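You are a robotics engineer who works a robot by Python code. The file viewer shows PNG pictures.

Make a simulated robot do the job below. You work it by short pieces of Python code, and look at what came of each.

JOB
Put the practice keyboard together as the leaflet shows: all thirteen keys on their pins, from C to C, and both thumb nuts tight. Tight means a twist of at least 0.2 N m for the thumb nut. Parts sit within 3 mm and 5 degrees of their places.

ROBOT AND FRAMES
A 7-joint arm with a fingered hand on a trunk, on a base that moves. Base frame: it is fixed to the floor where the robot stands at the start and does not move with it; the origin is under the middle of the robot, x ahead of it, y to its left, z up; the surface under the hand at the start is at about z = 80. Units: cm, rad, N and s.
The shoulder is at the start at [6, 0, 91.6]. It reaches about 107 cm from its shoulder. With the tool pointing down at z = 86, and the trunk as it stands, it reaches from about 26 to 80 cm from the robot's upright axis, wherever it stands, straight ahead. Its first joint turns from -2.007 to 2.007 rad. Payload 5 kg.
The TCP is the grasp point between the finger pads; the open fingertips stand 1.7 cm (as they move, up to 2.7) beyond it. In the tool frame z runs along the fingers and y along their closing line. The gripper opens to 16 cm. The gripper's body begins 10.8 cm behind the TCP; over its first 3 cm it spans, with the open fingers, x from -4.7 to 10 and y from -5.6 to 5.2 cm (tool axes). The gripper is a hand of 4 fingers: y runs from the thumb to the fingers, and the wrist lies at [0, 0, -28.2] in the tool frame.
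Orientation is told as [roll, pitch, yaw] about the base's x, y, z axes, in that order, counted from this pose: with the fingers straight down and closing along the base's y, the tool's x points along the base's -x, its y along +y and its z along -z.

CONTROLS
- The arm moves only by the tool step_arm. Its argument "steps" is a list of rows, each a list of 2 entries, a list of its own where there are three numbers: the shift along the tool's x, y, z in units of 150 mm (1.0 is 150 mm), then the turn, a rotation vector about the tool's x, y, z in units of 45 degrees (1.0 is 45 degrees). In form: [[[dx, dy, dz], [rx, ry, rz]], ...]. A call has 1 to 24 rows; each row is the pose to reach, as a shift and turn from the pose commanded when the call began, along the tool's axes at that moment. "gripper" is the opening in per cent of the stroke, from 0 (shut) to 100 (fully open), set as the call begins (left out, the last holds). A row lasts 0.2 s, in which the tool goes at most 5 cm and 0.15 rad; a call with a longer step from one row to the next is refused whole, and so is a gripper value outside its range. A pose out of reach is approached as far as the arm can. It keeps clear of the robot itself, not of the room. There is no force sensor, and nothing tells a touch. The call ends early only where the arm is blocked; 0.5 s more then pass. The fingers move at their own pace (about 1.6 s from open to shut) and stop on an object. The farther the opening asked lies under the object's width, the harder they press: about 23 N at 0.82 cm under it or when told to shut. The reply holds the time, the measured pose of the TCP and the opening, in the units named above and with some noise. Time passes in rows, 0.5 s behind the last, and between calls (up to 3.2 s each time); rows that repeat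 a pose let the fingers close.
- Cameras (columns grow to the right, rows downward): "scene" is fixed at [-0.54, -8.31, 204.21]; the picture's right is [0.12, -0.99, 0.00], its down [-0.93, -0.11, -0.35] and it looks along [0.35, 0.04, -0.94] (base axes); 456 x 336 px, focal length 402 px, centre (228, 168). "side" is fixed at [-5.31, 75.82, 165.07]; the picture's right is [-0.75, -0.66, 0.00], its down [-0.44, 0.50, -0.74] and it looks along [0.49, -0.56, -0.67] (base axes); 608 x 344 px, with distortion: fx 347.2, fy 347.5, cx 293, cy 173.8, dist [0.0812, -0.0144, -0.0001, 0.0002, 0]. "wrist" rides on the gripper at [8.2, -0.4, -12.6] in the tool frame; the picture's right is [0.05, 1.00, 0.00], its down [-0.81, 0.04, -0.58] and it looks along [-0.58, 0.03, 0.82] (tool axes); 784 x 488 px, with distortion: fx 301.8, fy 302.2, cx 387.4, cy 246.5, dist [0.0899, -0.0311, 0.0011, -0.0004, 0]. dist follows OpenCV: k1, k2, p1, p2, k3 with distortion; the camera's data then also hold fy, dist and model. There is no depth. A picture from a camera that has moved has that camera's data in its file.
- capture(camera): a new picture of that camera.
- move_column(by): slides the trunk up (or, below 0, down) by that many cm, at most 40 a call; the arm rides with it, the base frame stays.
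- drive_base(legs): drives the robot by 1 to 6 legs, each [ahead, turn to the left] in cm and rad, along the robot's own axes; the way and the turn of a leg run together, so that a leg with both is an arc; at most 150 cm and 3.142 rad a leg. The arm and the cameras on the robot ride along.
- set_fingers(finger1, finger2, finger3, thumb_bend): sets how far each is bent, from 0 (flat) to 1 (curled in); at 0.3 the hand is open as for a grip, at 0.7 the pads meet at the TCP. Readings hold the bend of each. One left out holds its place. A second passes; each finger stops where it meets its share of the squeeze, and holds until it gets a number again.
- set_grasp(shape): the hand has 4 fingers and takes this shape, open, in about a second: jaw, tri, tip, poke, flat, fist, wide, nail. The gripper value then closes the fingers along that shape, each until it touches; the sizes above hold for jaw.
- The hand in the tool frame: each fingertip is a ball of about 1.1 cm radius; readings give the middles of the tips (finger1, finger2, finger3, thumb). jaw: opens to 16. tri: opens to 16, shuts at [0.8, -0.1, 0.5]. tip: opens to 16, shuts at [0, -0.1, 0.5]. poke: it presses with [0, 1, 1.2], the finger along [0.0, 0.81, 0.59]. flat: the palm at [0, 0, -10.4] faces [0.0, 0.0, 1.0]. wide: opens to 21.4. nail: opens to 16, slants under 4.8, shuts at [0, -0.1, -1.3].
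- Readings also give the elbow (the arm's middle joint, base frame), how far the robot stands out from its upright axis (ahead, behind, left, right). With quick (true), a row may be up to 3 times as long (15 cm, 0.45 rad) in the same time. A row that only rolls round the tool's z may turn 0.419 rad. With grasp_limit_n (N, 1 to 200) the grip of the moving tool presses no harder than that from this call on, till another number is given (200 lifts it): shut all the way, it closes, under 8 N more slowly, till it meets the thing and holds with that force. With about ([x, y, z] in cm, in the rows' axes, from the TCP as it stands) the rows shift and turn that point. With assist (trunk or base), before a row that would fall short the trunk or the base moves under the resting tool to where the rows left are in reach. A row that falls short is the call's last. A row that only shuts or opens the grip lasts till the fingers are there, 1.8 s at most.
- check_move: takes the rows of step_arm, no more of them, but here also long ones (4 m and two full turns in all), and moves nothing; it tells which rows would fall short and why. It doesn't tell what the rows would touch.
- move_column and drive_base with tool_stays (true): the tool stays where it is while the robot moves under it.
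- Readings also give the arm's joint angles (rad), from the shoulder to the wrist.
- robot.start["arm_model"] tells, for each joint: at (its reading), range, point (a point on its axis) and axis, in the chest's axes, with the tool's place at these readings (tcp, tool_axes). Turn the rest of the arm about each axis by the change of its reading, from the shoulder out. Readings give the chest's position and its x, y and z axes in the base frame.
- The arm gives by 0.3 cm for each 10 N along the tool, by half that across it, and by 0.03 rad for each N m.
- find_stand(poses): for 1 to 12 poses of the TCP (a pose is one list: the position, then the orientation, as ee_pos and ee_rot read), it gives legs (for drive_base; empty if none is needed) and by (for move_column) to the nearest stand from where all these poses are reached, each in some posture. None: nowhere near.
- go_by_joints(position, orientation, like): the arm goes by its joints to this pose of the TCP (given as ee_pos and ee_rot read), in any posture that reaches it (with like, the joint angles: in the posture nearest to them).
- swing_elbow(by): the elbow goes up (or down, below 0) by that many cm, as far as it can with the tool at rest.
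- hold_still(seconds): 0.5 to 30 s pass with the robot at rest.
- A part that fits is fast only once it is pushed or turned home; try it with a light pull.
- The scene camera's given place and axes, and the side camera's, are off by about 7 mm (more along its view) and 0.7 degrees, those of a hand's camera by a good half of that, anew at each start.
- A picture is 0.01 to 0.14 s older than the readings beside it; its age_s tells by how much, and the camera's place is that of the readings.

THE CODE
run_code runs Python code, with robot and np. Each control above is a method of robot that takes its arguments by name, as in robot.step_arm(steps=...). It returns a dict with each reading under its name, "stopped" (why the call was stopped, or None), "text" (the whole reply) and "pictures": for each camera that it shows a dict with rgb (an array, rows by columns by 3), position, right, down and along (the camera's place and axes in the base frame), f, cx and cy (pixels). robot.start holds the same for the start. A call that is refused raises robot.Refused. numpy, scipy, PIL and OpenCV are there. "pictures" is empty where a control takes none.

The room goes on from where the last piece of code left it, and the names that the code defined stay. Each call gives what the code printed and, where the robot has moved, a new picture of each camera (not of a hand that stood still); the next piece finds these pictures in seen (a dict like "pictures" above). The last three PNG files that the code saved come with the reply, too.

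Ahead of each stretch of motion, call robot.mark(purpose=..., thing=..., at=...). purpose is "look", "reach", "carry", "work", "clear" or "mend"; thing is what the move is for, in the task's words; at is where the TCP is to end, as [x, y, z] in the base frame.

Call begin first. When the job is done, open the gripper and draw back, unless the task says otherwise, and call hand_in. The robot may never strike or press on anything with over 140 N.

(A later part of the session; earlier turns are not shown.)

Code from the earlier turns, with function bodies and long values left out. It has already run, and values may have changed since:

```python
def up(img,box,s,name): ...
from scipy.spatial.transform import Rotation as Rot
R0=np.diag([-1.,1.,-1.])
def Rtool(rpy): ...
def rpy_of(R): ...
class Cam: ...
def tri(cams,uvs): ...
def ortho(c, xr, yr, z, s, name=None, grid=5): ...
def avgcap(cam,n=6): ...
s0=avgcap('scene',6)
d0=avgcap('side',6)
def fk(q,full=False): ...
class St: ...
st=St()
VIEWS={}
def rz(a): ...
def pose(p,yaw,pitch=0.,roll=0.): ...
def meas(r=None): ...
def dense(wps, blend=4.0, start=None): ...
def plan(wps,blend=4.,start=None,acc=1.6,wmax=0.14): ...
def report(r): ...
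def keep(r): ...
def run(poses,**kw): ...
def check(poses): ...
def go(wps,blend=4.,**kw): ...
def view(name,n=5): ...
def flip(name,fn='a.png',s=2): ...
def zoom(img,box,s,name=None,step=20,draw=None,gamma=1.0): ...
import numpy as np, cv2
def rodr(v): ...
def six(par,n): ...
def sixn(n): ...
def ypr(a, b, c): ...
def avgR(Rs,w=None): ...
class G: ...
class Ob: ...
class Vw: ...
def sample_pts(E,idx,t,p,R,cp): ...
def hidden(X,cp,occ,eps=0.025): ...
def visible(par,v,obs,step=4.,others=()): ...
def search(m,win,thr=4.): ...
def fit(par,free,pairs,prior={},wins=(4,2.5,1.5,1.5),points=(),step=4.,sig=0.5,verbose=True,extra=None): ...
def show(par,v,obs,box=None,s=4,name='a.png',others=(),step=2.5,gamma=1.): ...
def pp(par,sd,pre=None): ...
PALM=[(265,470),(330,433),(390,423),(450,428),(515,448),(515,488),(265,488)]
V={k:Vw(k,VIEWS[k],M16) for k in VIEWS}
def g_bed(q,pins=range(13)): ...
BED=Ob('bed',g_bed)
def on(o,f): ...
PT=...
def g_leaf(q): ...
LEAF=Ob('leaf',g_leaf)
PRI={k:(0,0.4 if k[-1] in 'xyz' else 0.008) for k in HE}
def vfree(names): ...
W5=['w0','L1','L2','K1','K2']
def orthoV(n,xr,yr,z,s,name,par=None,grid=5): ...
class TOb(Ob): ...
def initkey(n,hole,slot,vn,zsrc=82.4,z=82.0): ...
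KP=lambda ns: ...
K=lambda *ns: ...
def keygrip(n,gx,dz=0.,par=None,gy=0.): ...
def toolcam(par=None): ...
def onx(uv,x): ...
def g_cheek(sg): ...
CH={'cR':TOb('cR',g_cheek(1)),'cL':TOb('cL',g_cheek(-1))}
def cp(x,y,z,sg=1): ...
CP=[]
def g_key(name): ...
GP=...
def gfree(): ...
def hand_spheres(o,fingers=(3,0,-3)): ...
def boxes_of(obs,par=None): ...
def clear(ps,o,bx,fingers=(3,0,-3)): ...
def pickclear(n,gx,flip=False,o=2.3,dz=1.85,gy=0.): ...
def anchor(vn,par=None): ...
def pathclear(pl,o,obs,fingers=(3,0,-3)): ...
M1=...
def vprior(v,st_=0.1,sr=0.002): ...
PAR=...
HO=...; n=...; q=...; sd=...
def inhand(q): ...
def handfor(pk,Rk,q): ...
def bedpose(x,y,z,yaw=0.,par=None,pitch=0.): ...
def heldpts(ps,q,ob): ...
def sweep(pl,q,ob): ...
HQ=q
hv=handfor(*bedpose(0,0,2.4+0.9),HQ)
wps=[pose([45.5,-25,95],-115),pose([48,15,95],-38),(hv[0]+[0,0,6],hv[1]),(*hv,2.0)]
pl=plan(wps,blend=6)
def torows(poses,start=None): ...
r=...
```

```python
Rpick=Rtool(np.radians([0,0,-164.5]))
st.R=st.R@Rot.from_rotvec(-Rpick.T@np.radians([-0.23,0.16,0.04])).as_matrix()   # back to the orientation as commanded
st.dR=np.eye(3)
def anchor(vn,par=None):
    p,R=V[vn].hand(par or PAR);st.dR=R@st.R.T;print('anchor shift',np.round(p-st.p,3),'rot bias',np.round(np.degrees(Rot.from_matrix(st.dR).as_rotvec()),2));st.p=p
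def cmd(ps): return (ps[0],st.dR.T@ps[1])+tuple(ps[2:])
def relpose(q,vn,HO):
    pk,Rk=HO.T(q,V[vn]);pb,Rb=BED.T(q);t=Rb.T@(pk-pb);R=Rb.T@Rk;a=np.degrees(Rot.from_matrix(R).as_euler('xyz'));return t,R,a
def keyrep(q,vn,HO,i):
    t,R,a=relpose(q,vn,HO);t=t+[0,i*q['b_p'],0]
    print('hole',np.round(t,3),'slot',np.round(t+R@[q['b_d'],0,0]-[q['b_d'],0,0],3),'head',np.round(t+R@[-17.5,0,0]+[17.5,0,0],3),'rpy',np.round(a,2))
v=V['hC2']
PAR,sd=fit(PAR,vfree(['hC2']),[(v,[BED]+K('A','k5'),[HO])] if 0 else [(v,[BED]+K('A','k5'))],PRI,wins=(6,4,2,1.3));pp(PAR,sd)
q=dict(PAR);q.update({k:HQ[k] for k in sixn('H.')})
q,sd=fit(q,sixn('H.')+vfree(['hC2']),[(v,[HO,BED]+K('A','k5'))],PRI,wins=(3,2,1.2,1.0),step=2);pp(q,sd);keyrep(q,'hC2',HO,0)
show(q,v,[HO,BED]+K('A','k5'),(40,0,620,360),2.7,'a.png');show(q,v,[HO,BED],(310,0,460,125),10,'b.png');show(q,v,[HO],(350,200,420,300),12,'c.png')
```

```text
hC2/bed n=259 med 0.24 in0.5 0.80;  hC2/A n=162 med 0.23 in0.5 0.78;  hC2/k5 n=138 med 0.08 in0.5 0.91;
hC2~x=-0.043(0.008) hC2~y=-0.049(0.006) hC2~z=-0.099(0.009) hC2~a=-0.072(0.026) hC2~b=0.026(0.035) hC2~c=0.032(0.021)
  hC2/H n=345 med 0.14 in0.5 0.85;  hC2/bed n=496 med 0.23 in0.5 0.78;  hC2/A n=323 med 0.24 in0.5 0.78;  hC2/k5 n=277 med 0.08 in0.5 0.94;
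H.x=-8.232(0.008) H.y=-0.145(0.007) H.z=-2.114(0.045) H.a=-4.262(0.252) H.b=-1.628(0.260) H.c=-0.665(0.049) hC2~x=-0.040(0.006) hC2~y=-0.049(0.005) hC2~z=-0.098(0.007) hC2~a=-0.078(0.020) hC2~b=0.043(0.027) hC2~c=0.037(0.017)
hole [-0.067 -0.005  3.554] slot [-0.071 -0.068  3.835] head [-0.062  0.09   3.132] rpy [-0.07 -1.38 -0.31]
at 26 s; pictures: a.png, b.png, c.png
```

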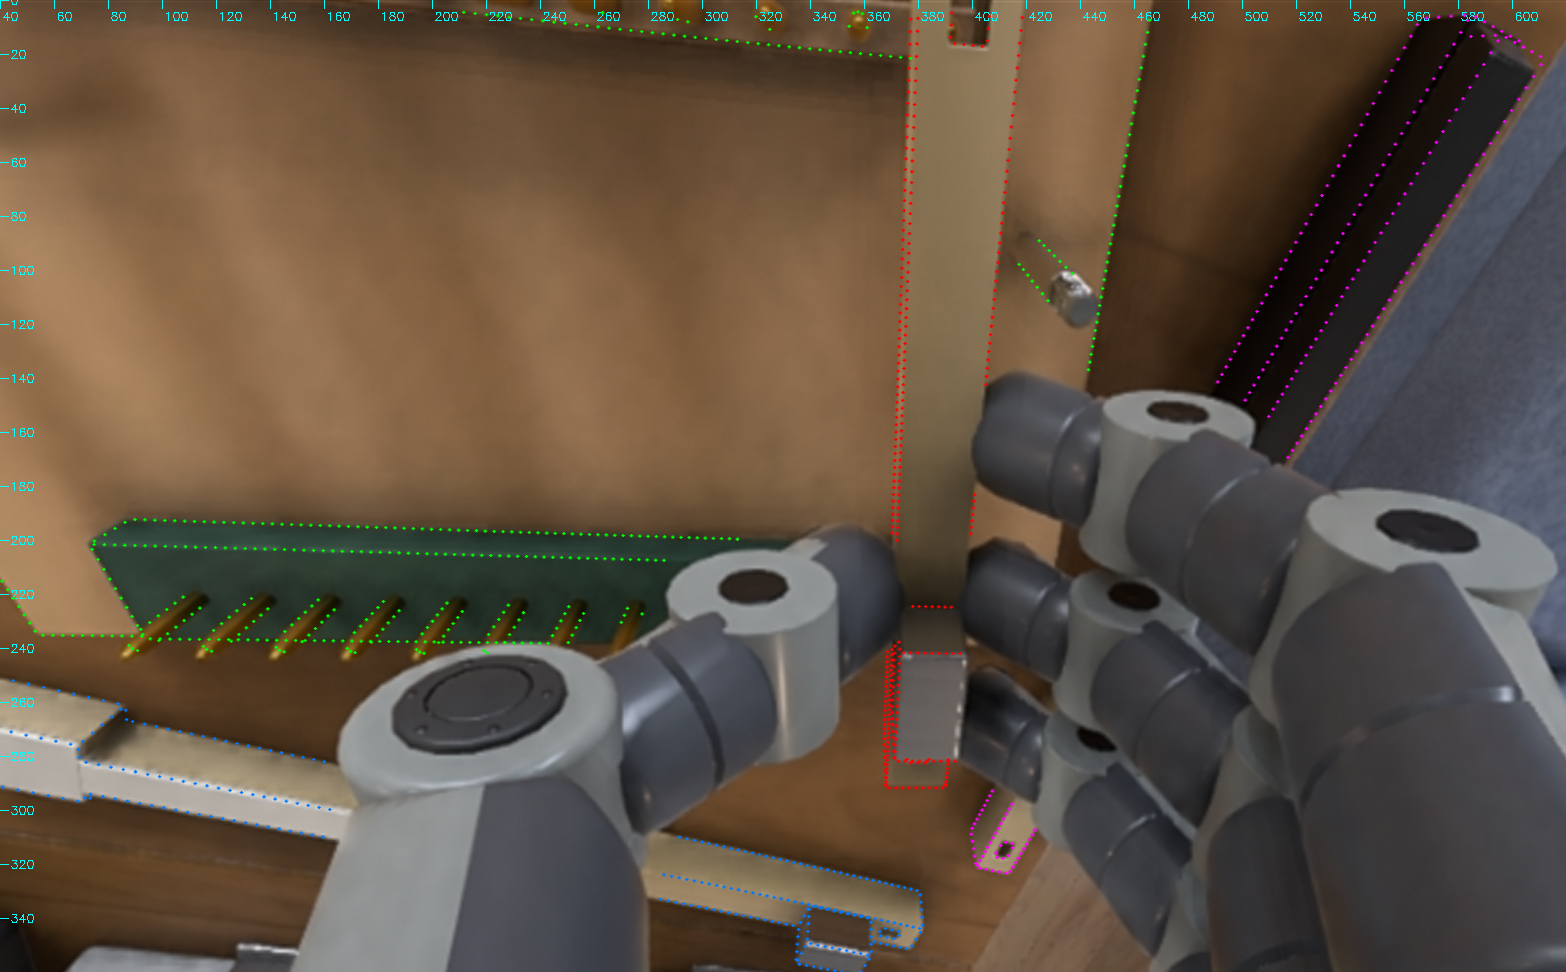

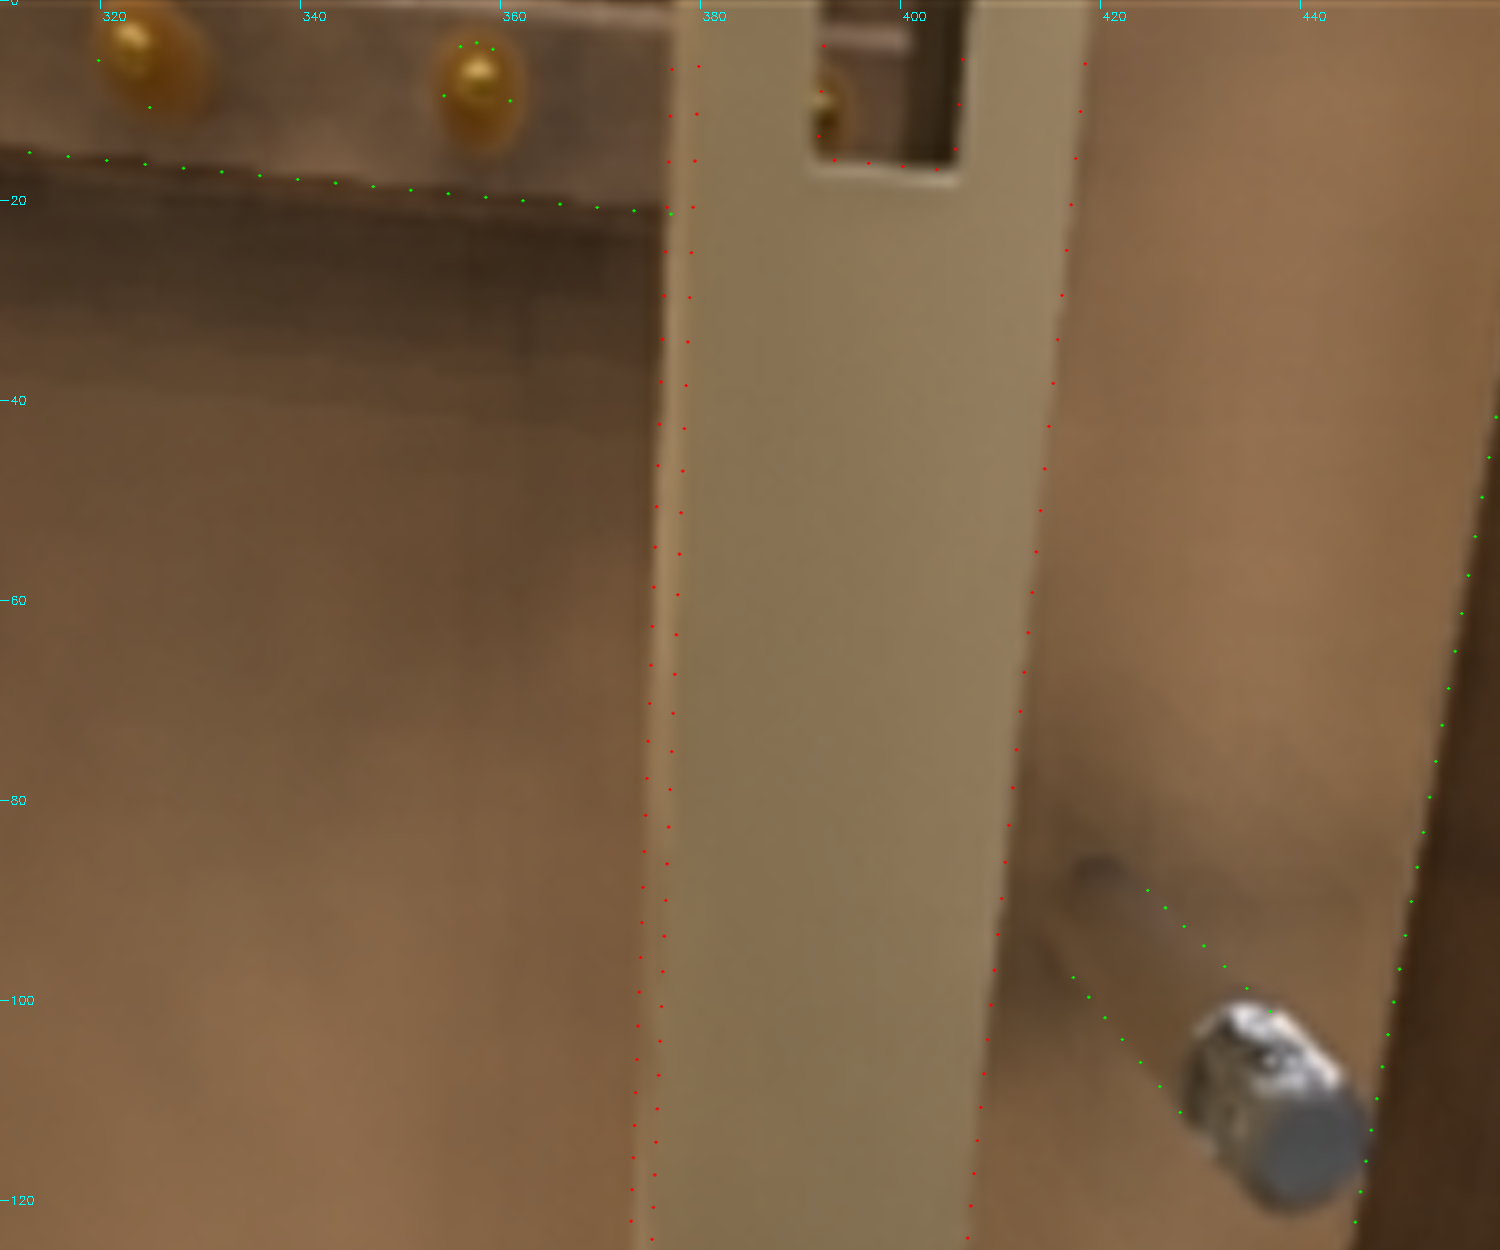

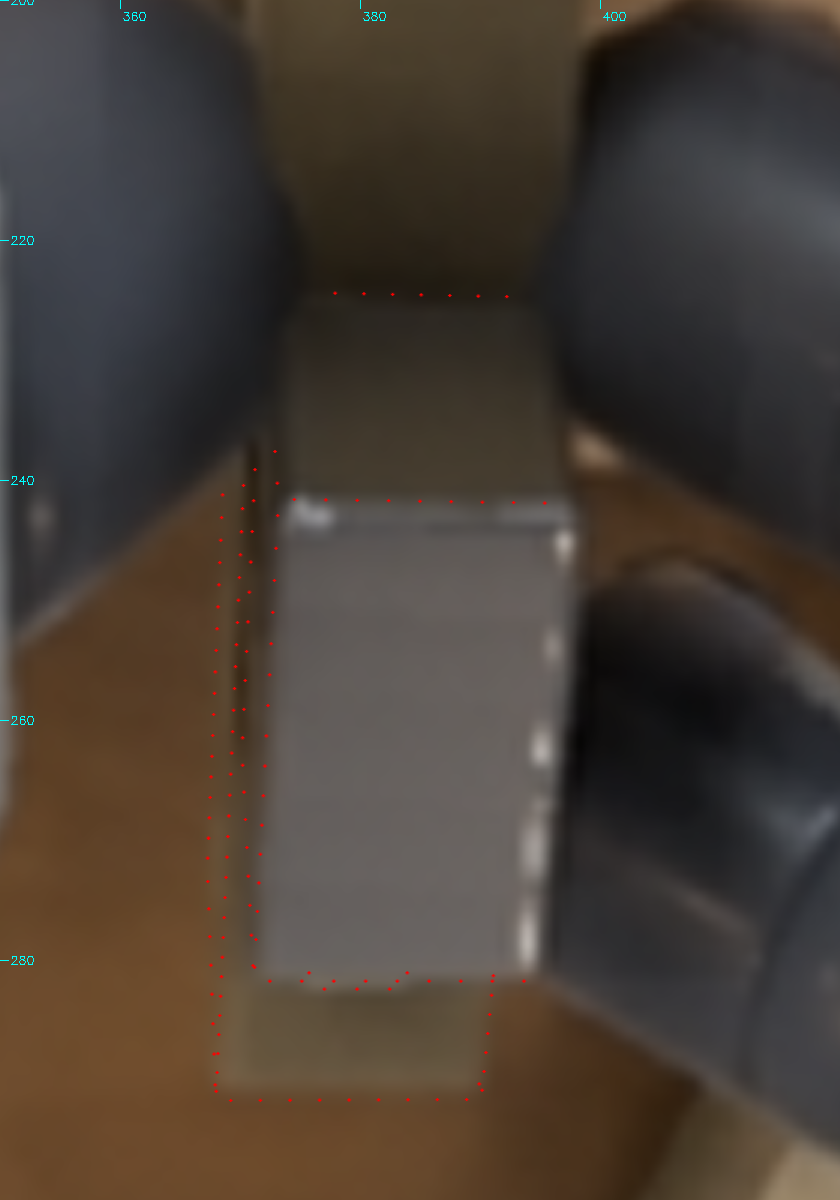

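```python
PAR.update({k:q[k] for k in sixn('hC2~')});HQ=q;anchor('hC2')
a=cmd(handfor(*bedpose(0,0,2.4+0.45),HQ));b=cmd(handfor(*bedpose(0,0,2.4-1.0),HQ))
pl=plan([(*a,0.5),(*b,0.4)],blend=0.2);print(len(pl))
r=run(pl)
view('hC3',5);v=V['hC3']=Vw('hC3',VIEWS['hC3'],M1)
def fitheld(vn,HO,HQ,obs,wins0=(5,3,1.5),others=(),pri={}):
    global PAR
    v=V[vn];q=dict(PAR);q.update({k:HQ[k] for k in sixn('H.')})
    q,sd=fit(q,vfree([vn]),[(v,obs,[HO]+list(others))],PRI,wins=wins0,verbose=False)
    q,sd=fit(q,sixn('H.')+vfree([vn]),[(v,[HO]+obs,others)],{**PRI,**pri},wins=(3,2,1.2,1.0),step=2.5);pp(q,sd)
    PAR.update({k:q[k] for k in sixn(vn+'~')});return q
q=fitheld('hC3',HO,HQ,[BED]+K('A','k5'));keyrep(q,'hC3',HO,0)
show(q,v,[HO,BED],(310,0,460,125),10,'b.png')
d=avgcap('side',4);zoom(d['rgb'],(170,200,320,300),9,'a.png')
```

```text
anchor shift [-0.04  -0.056  0.391] rot bias [ 0.67 -0.31 -0.2 ]
6
t 27.3 pos [50.49, 50.32, 86.3] rpy [ 4.47  1.55 32.37] open 0.68 stop None | err [0.09 0.03 0.05] [ 0.84 -0.23 -0.04] q [-0.545, 0.75, 0.51, 1.072, -0.764, 1.667, -1.658]
  hC3/H n=262 med 0.16 in0.5 0.80;  hC3/bed n=332 med 0.23 in0.5 0.79;  hC3/A n=261 med 0.20 in0.5 0.79;  hC3/k5 n=264 med 0.10 in0.5 0.93;
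H.x=-8.355(0.009) H.y=-0.099(0.007) H.z=-1.203(0.053) H.a=-1.361(0.224) H.b=2.754(0.286) H.c=-0.828(0.056) hC3~x=-0.140(0.006) hC3~y=0.048(0.005) hC3~z=0.021(0.007) hC3~a=-0.021(0.021) hC3~b=-0.018(0.026) hC3~c=-0.038(0.017)
hole [-0.079 -0.071  2.431] slot [-0.114 -0.008  1.528] head [-0.026 -0.166  3.783] rpy [3.04 4.43 0.31]
at 27 s; pictures: scene, wrist, side, b.png, a.png
```

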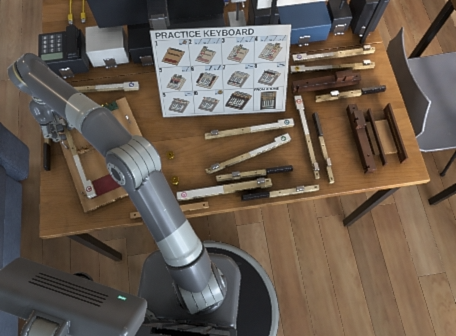

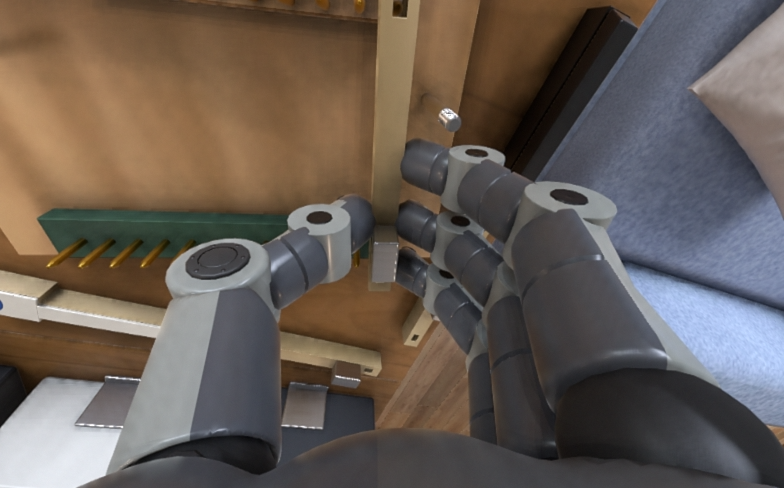

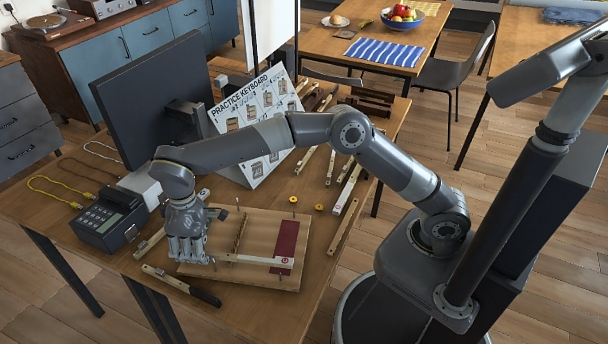

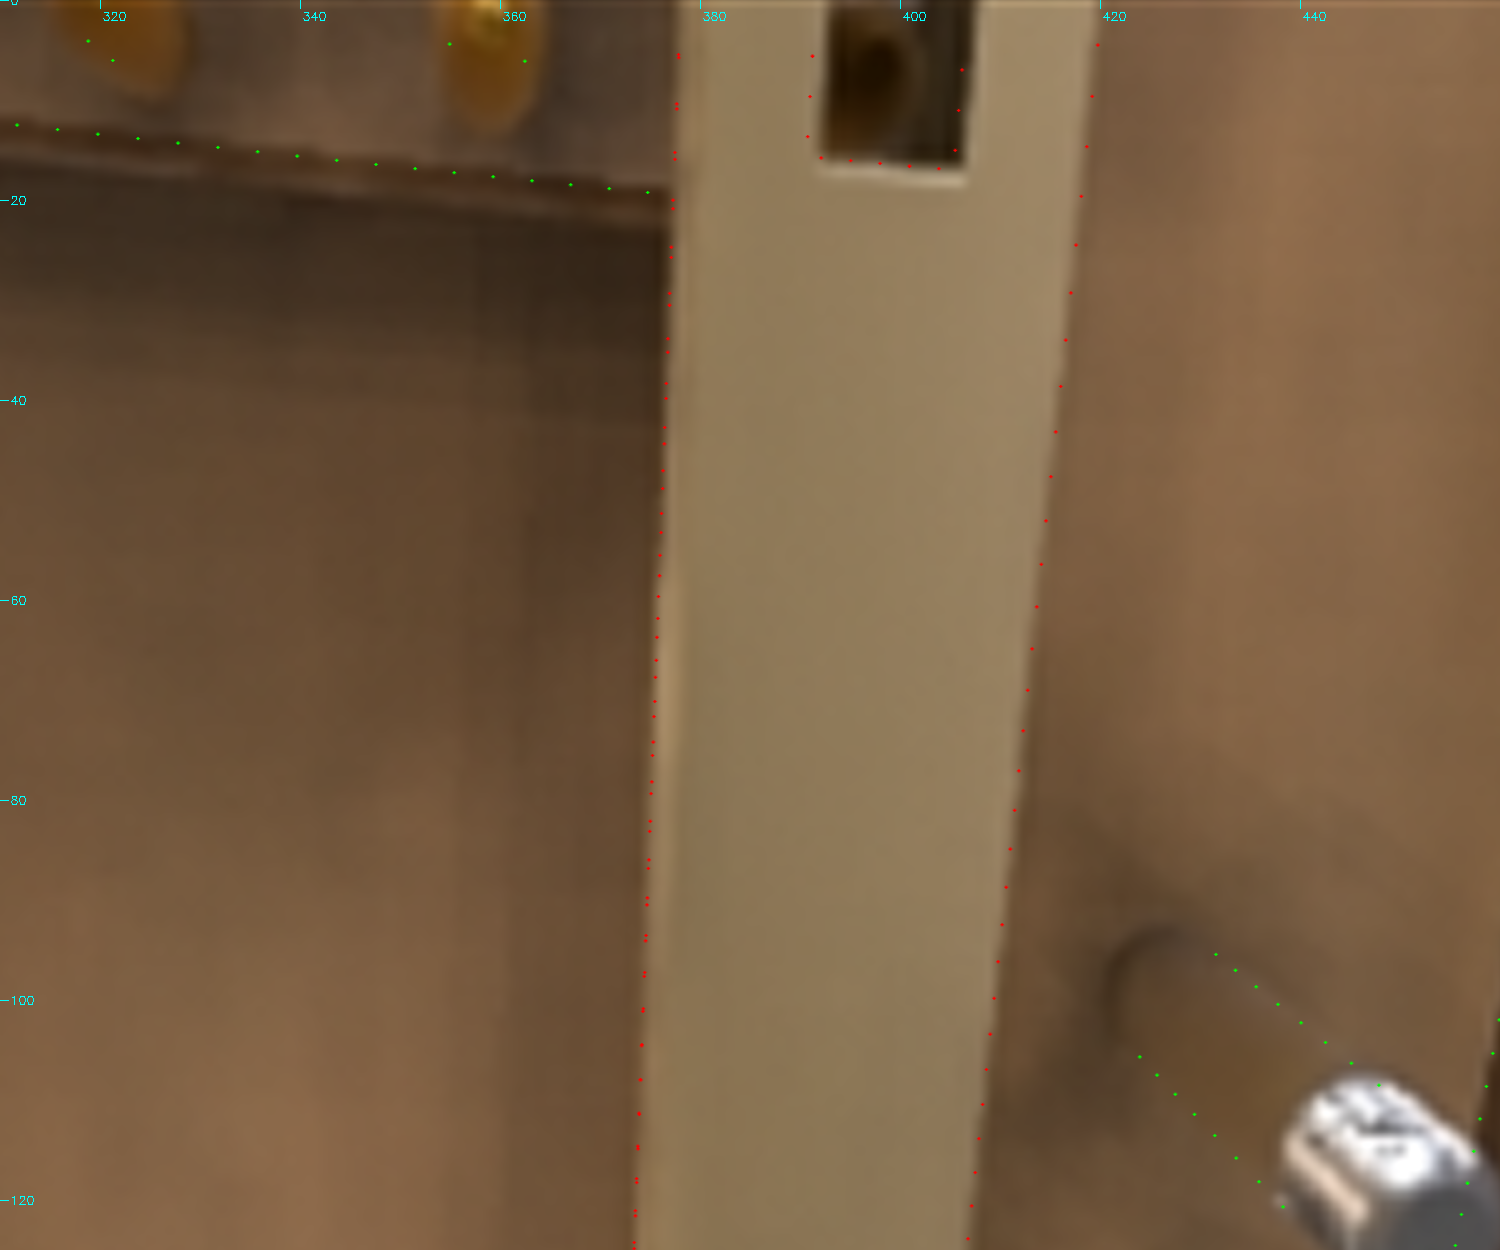

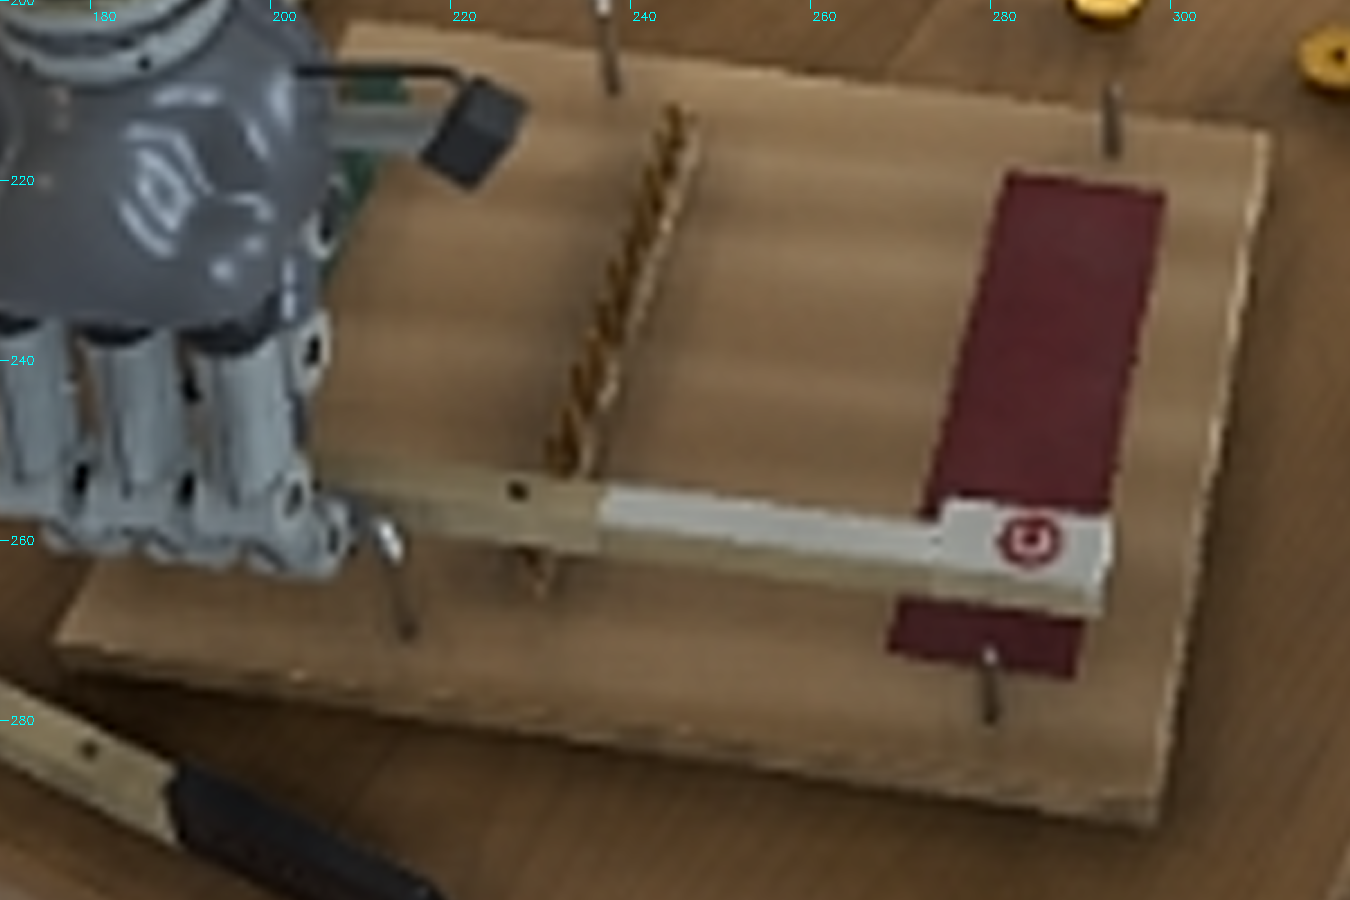

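```python
_visible0=visible
SEP=3.0
def visible(par,v,obs,step=4.,others=()):
    out=_visible0(par,v,obs,step,others)
    if SEP and not v.fixed:
        allm=[m for m in out if len(m['idx'])]
        if not allm: return out
        U=np.vstack([m['uv'] for m in allm]);T=np.vstack([m['tg'] for m in allm]);CHn=np.concatenate([m['ch'] for m in allm])
        from scipy.spatial import cKDTree
        pr=cKDTree(U).query_pairs(np.hypot(SEP,step*0.75),output_type='ndarray');i,j=pr.T
        d=U[j]-U[i];perp=abs(d[:,0]*T[i,1]-d[:,1]*T[i,0]);bad=(abs((T[i]*T[j]).sum(1))>0.96)&(perp>0.7)&(perp<SEP)&(CHn[i]==0)&(CHn[j]==0)
        drop=np.zeros(len(U),bool);drop[i[bad]]=True;drop[j[bad]]=True;k=0
        for m in allm:
            n=len(m['idx']);m['w']=m['w']*np.where(drop[k:k+n],0.12,1);k+=n
    return out
def heldob(name):
    base=g_key(name)
    def gf(q):
        g=base(q);E=np.array(g.e);L=abs(E[:,3]-E[:,0]);E[L>4,8]*=0.5;tr=(L<1e-6)&(abs(E[:,2]-E[:,5])<1e-6);E[tr,8]*=1.8;g.e=E;return g
    return Ob('H',gf,held=True)
class HeldIn(Ob):   # the held part as a fixed camera sees it
    def __init__(s,o,vn): s.name='H';s.gf=o.gf;s.o=o;s.vn=vn
    def T(s,par,v=None): return s.o.T(par,V[s.vn])
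def g_bedlite(q):
    g=G();h=-q['b_h']
    g.box(q['b_x0'],q['b_x1'],q['b_y0'],q['b_y1'],h-q['b_t'],h,wb=0,skip=('v',));g.rect(q['b_mx0'],q['b_mx1'],q['b_ry0'],q['b_ry1'],h+0.15,w=1);g.box(q['b_fx0'],q['b_fx1'],q['b_ry0'],q['b_ry1'],h,0,wb=0.7);return g
BEDL=Ob('bed',g_bedlite)
# calibrate the side camera and the front felt on the start picture
PAR,sd=fit(PAR,sixn('side~')+sixn('scene~')+['b_mx0'],[(V['sd0'],[BEDL,LEAF]+K('A','k5','F','G','C2','k2')),(V['sc0'],[BEDL,LEAF]+K('A','k5','G'))],PRI,wins=(2,1.3,1.0),step=2);pp(PAR,sd)
def sideview(name,vn):
    p=avgcap('side',4);v=Vw(name,p,None,'side');c=v.cam(PAR);ph,Rh=V[vn].hand(PAR)
    Hs=hand_spheres(1.0);X=np.vstack([Hs[:,:3],[[0,0,-14],[3,0,-14],[-3,0,-14],[0,0,-20],[0,0,-27],[8.5,0,-13.5],[6,0,-15]]])@Rh.T+ph;rr=np.r_[Hs[:,3],[5.5,5,5,5,6,2.5,2]]
    for uv,x,r_ in zip(c.proj(X),X,rr): cv2.circle(v.mask,(int(uv[0]),int(uv[1])),int(r_*350/np.linalg.norm(x-c.p)+2),1,-1)
    V[name]=v;return v
def fitheld(vn,HO,HQ,obs,wins0=(5,3,1.5),others=(),ps=(0.15,0.15,0.12,2.0,1.0,1.0),side=True,wins=(3,2,1.2,1.0)):
    global PAR
    v=V[vn];q=dict(PAR);q.update({k:HQ[k] for k in sixn('H.')})
    if obs: q,sd=fit(q,vfree([vn]),[(v,obs,[HO]+list(others))],PRI,wins=wins0,verbose=False)
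    pri={k:(HQ[k],s_ if k[-1] in 'xyz' else np.radians(s_)) for k,s_ in zip(sixn('H.'),ps)}
    pairs=[(v,[HO]+obs,others)]
    if side:
        PAR.update({k:q.get(k,0.) for k in sixn(vn+'~')})
        if vn+'s' not in V: sideview(vn+'s',vn)
        pairs.append((V[vn+'s'],[HeldIn(HO,vn)]))
    q,sd=fit(q,sixn('H.')+(vfree([vn]) if obs else []),pairs,{**PRI,**pri},wins=wins,step=2.5);pp(q,sd)
    PAR.update({k:q.get(k,0.) for k in sixn(vn+'~')});return q
HO=heldob('C')
q=fitheld('hC3',HO,HQ,[BED]+K('A','k5'),side=False);keyrep(q,'hC3',HO,0)
q=fitheld('hC3',HO,HQ,[BED]+K('A','k5'));keyrep(q,'hC3',HO,0)
show(q,V['hC3s'],[HeldIn(HO,'hC3'),BEDL],(170,200,320,300),9,'a.png',step=1.5);show(q,V['hC3'],[HO],(330,0,460,300),4.5,'b.png')
```

```text
sd0/bed n=318 med 0.16 in0.5 0.90;  sd0/leaf n=164 med 0.09 in0.5 1.00;  sd0/A n=170 med 0.12 in0.5 0.89;  sd0/k5 n=163 med 0.15 in0.5 0.88;  sd0/F n=115 med 0.19 in0.5 0.94;  sd0/G n=113 med 0.22 in0.5 0.86;  sd0/C2 n=128 med 0.21 in0.5 0.73;  sd0/k2 n=110 med 0.22 in0.5 0.74;  sc0/bed n=273 med 0.13 in0.5 0.83;  sc0/leaf n=207 med 0.16 in0.5 1.00;  sc0/A n=147 med 0.18 in0.5 0.89;  sc0/k5 n=131 med 0.17 in0.5 0.89;  sc0/G n=156 med 0.21 in0.5 0.90;
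side~x=0.071(0.099) side~y=-0.585(0.078) side~z=-0.530(0.110) side~a=0.263(0.044) side~b=-0.000(0.066) side~c=-0.384(0.028) scene~x=-0.665(0.209) scene~y=-0.705(0.168) scene~z=-0.247(0.095) scene~a=0.041(0.061) scene~b=0.171(0.092) scene~c=-0.440(0.041) b_mx0=-16.615(0.026)
  hC3/H n=249 med 0.19 in0.5 0.85;  hC3/bed n=331 med 0.21 in0.5 0.78;  hC3/A n=260 med 0.21 in0.5 0.80;  hC3/k5 n=265 med 0.10 in0.5 0.94;
H.x=-8.232(0.005) H.y=-0.129(0.023) H.z=-2.118(0.027) H.a=-4.412(0.770) H.b=-1.689(0.156) H.c=-0.785(0.132) hC3~x=-0.142(0.006) hC3~y=0.048(0.005) hC3~z=0.021(0.007) hC3~a=-0.034(0.022) hC3~b=-0.009(0.027) hC3~c=-0.035(0.018)
hole [ 0.016 -0.029  1.515] slot [ 0.016 -0.025  1.513] head [ 0.016 -0.034  1.52 ] rpy [-0.03  0.01  0.02]
  hC3/H n=244 med 0.20 in0.5 0.82;  hC3/bed n=332 med 0.22 in0.5 0.79;  hC3/A n=261 med 0.21 in0.5 0.80;  hC3/k5 n=264 med 0.11 in0.5 0.94;  hC3s/H n=106 med 0.21 in0.5 0.92;
H.x=-8.251(0.005) H.y=-0.125(0.017) H.z=-1.984(0.029) H.a=-4.040(0.567) H.b=-1.006(0.149) H.c=-0.737(0.140) hC3~x=-0.139(0.006) hC3~y=0.047(0.005) hC3~z=0.024(0.006) hC3~a=-0.032(0.022) hC3~b=0.005(0.026) hC3~c=-0.029(0.017)
hole [ 0.003 -0.038  1.654] slot [ 0.002 -0.013  1.511] head [ 0.004 -0.076  1.869] rpy [0.35 0.7  0.12]
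at 27 s; pictures: a.png, b.png
```

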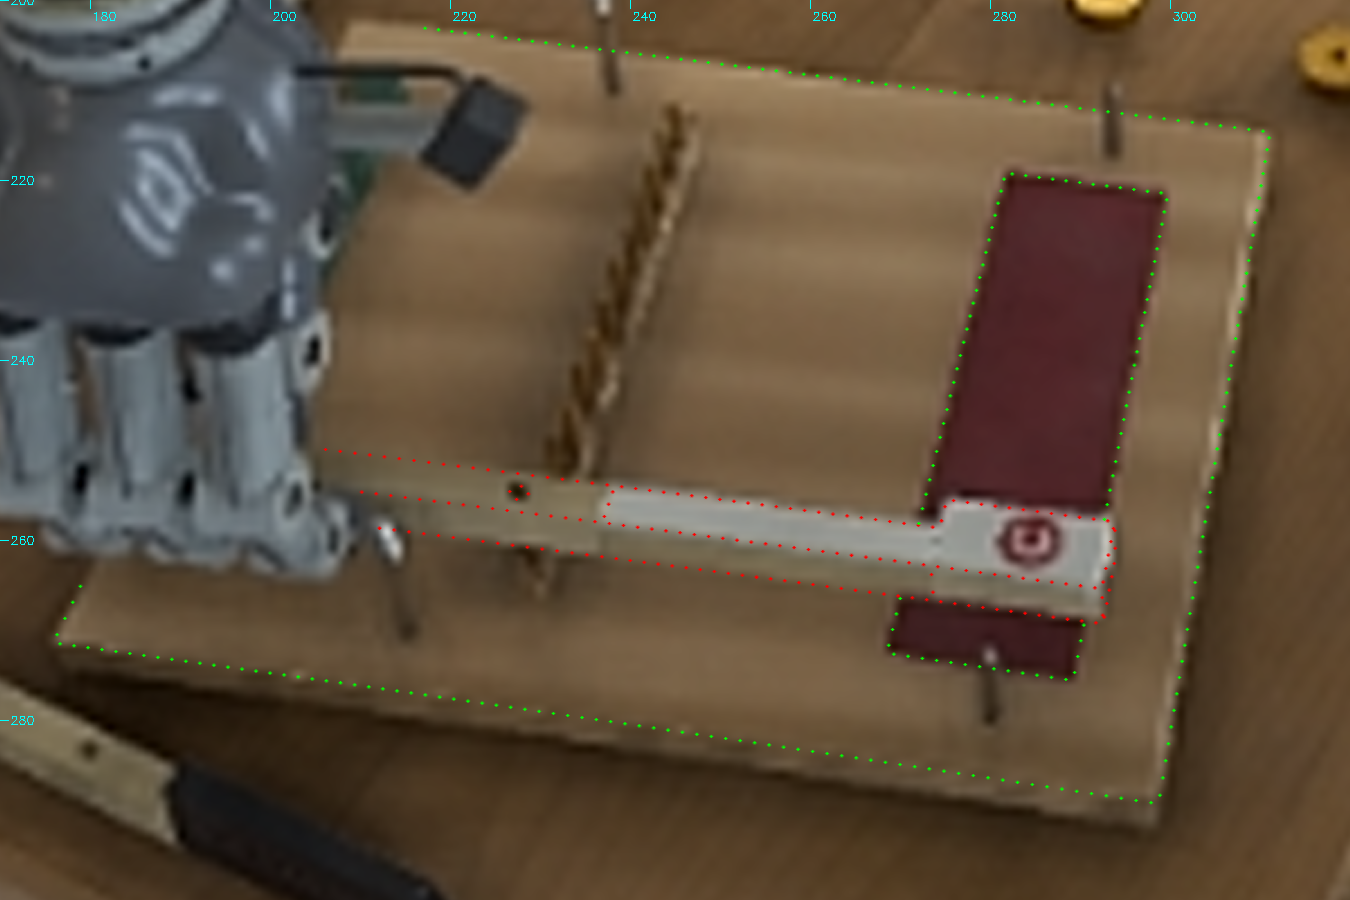

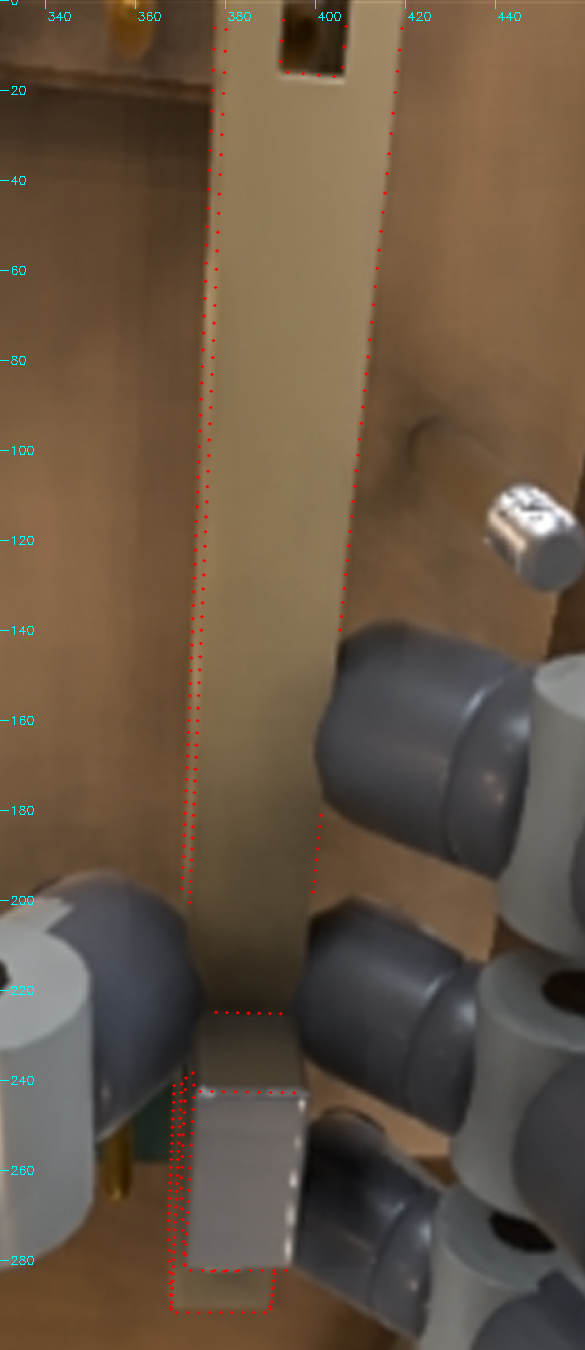

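```python
HQ=q;anchor('hC3')
b=cmd(handfor(*bedpose(0,0,0.12),HQ));b=(st.p+[0,0,-1.42]+np.array([-np.sin(.548),np.cos(.548),0])*0.025,st.R)
r=run(plan([(*b,0.5)]))
view('hC4',4);v=V['hC4']=Vw('hC4',VIEWS['hC4'],M1)
q=fitheld('hC4',HO,HQ,[BED]+K('A','k5'));keyrep(q,'hC4',HO,0)
zoom(d0['rgb'],(290,130,608,344),5,'a.png',gamma=0.6);zoom(s0['rgb'],(60,190,400,336),4.5,'b.png',gamma=0.6)
```

```text
anchor shift [ 0.034 -0.015  0.111] rot bias [ 0.74 -0.17 -0.06]
t 28.4 pos [50.38, 50.37, 85.03] rpy [ 4.35  1.55 32.37] open 0.68 stop None | err [-0.04  0.07  0.08] [ 0.74 -0.29 -0.04] q [-0.539, 0.756, 0.513, 1.101, -0.752, 1.623, -1.635]
  hC4/H n=279 med 0.23 in0.5 0.83;  hC4/bed n=345 med 0.24 in0.5 0.67;  hC4/A n=260 med 0.24 in0.5 0.79;  hC4/k5 n=279 med 0.12 in0.5 0.87;  hC4s/H n=109 med 0.15 in0.5 0.95;
H.x=-8.257(0.005) H.y=-0.145(0.030) H.z=-1.986(0.023) H.a=-4.344(1.007) H.b=-0.679(0.121) H.c=-0.725(0.099) hC4~x=-0.123(0.005) hC4~y=-0.079(0.005) hC4~z=-0.097(0.006) hC4~a=0.049(0.020) hC4~b=-0.017(0.023) hC4~c=-0.004(0.017)
hole [-0.094  0.006  0.212] slot [-0.095  0.038  0.024] head [-0.091 -0.042  0.495] rpy [0.02 0.93 0.16]
at 28 s; pictures: scene, wrist, side, a.png, b.png
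```

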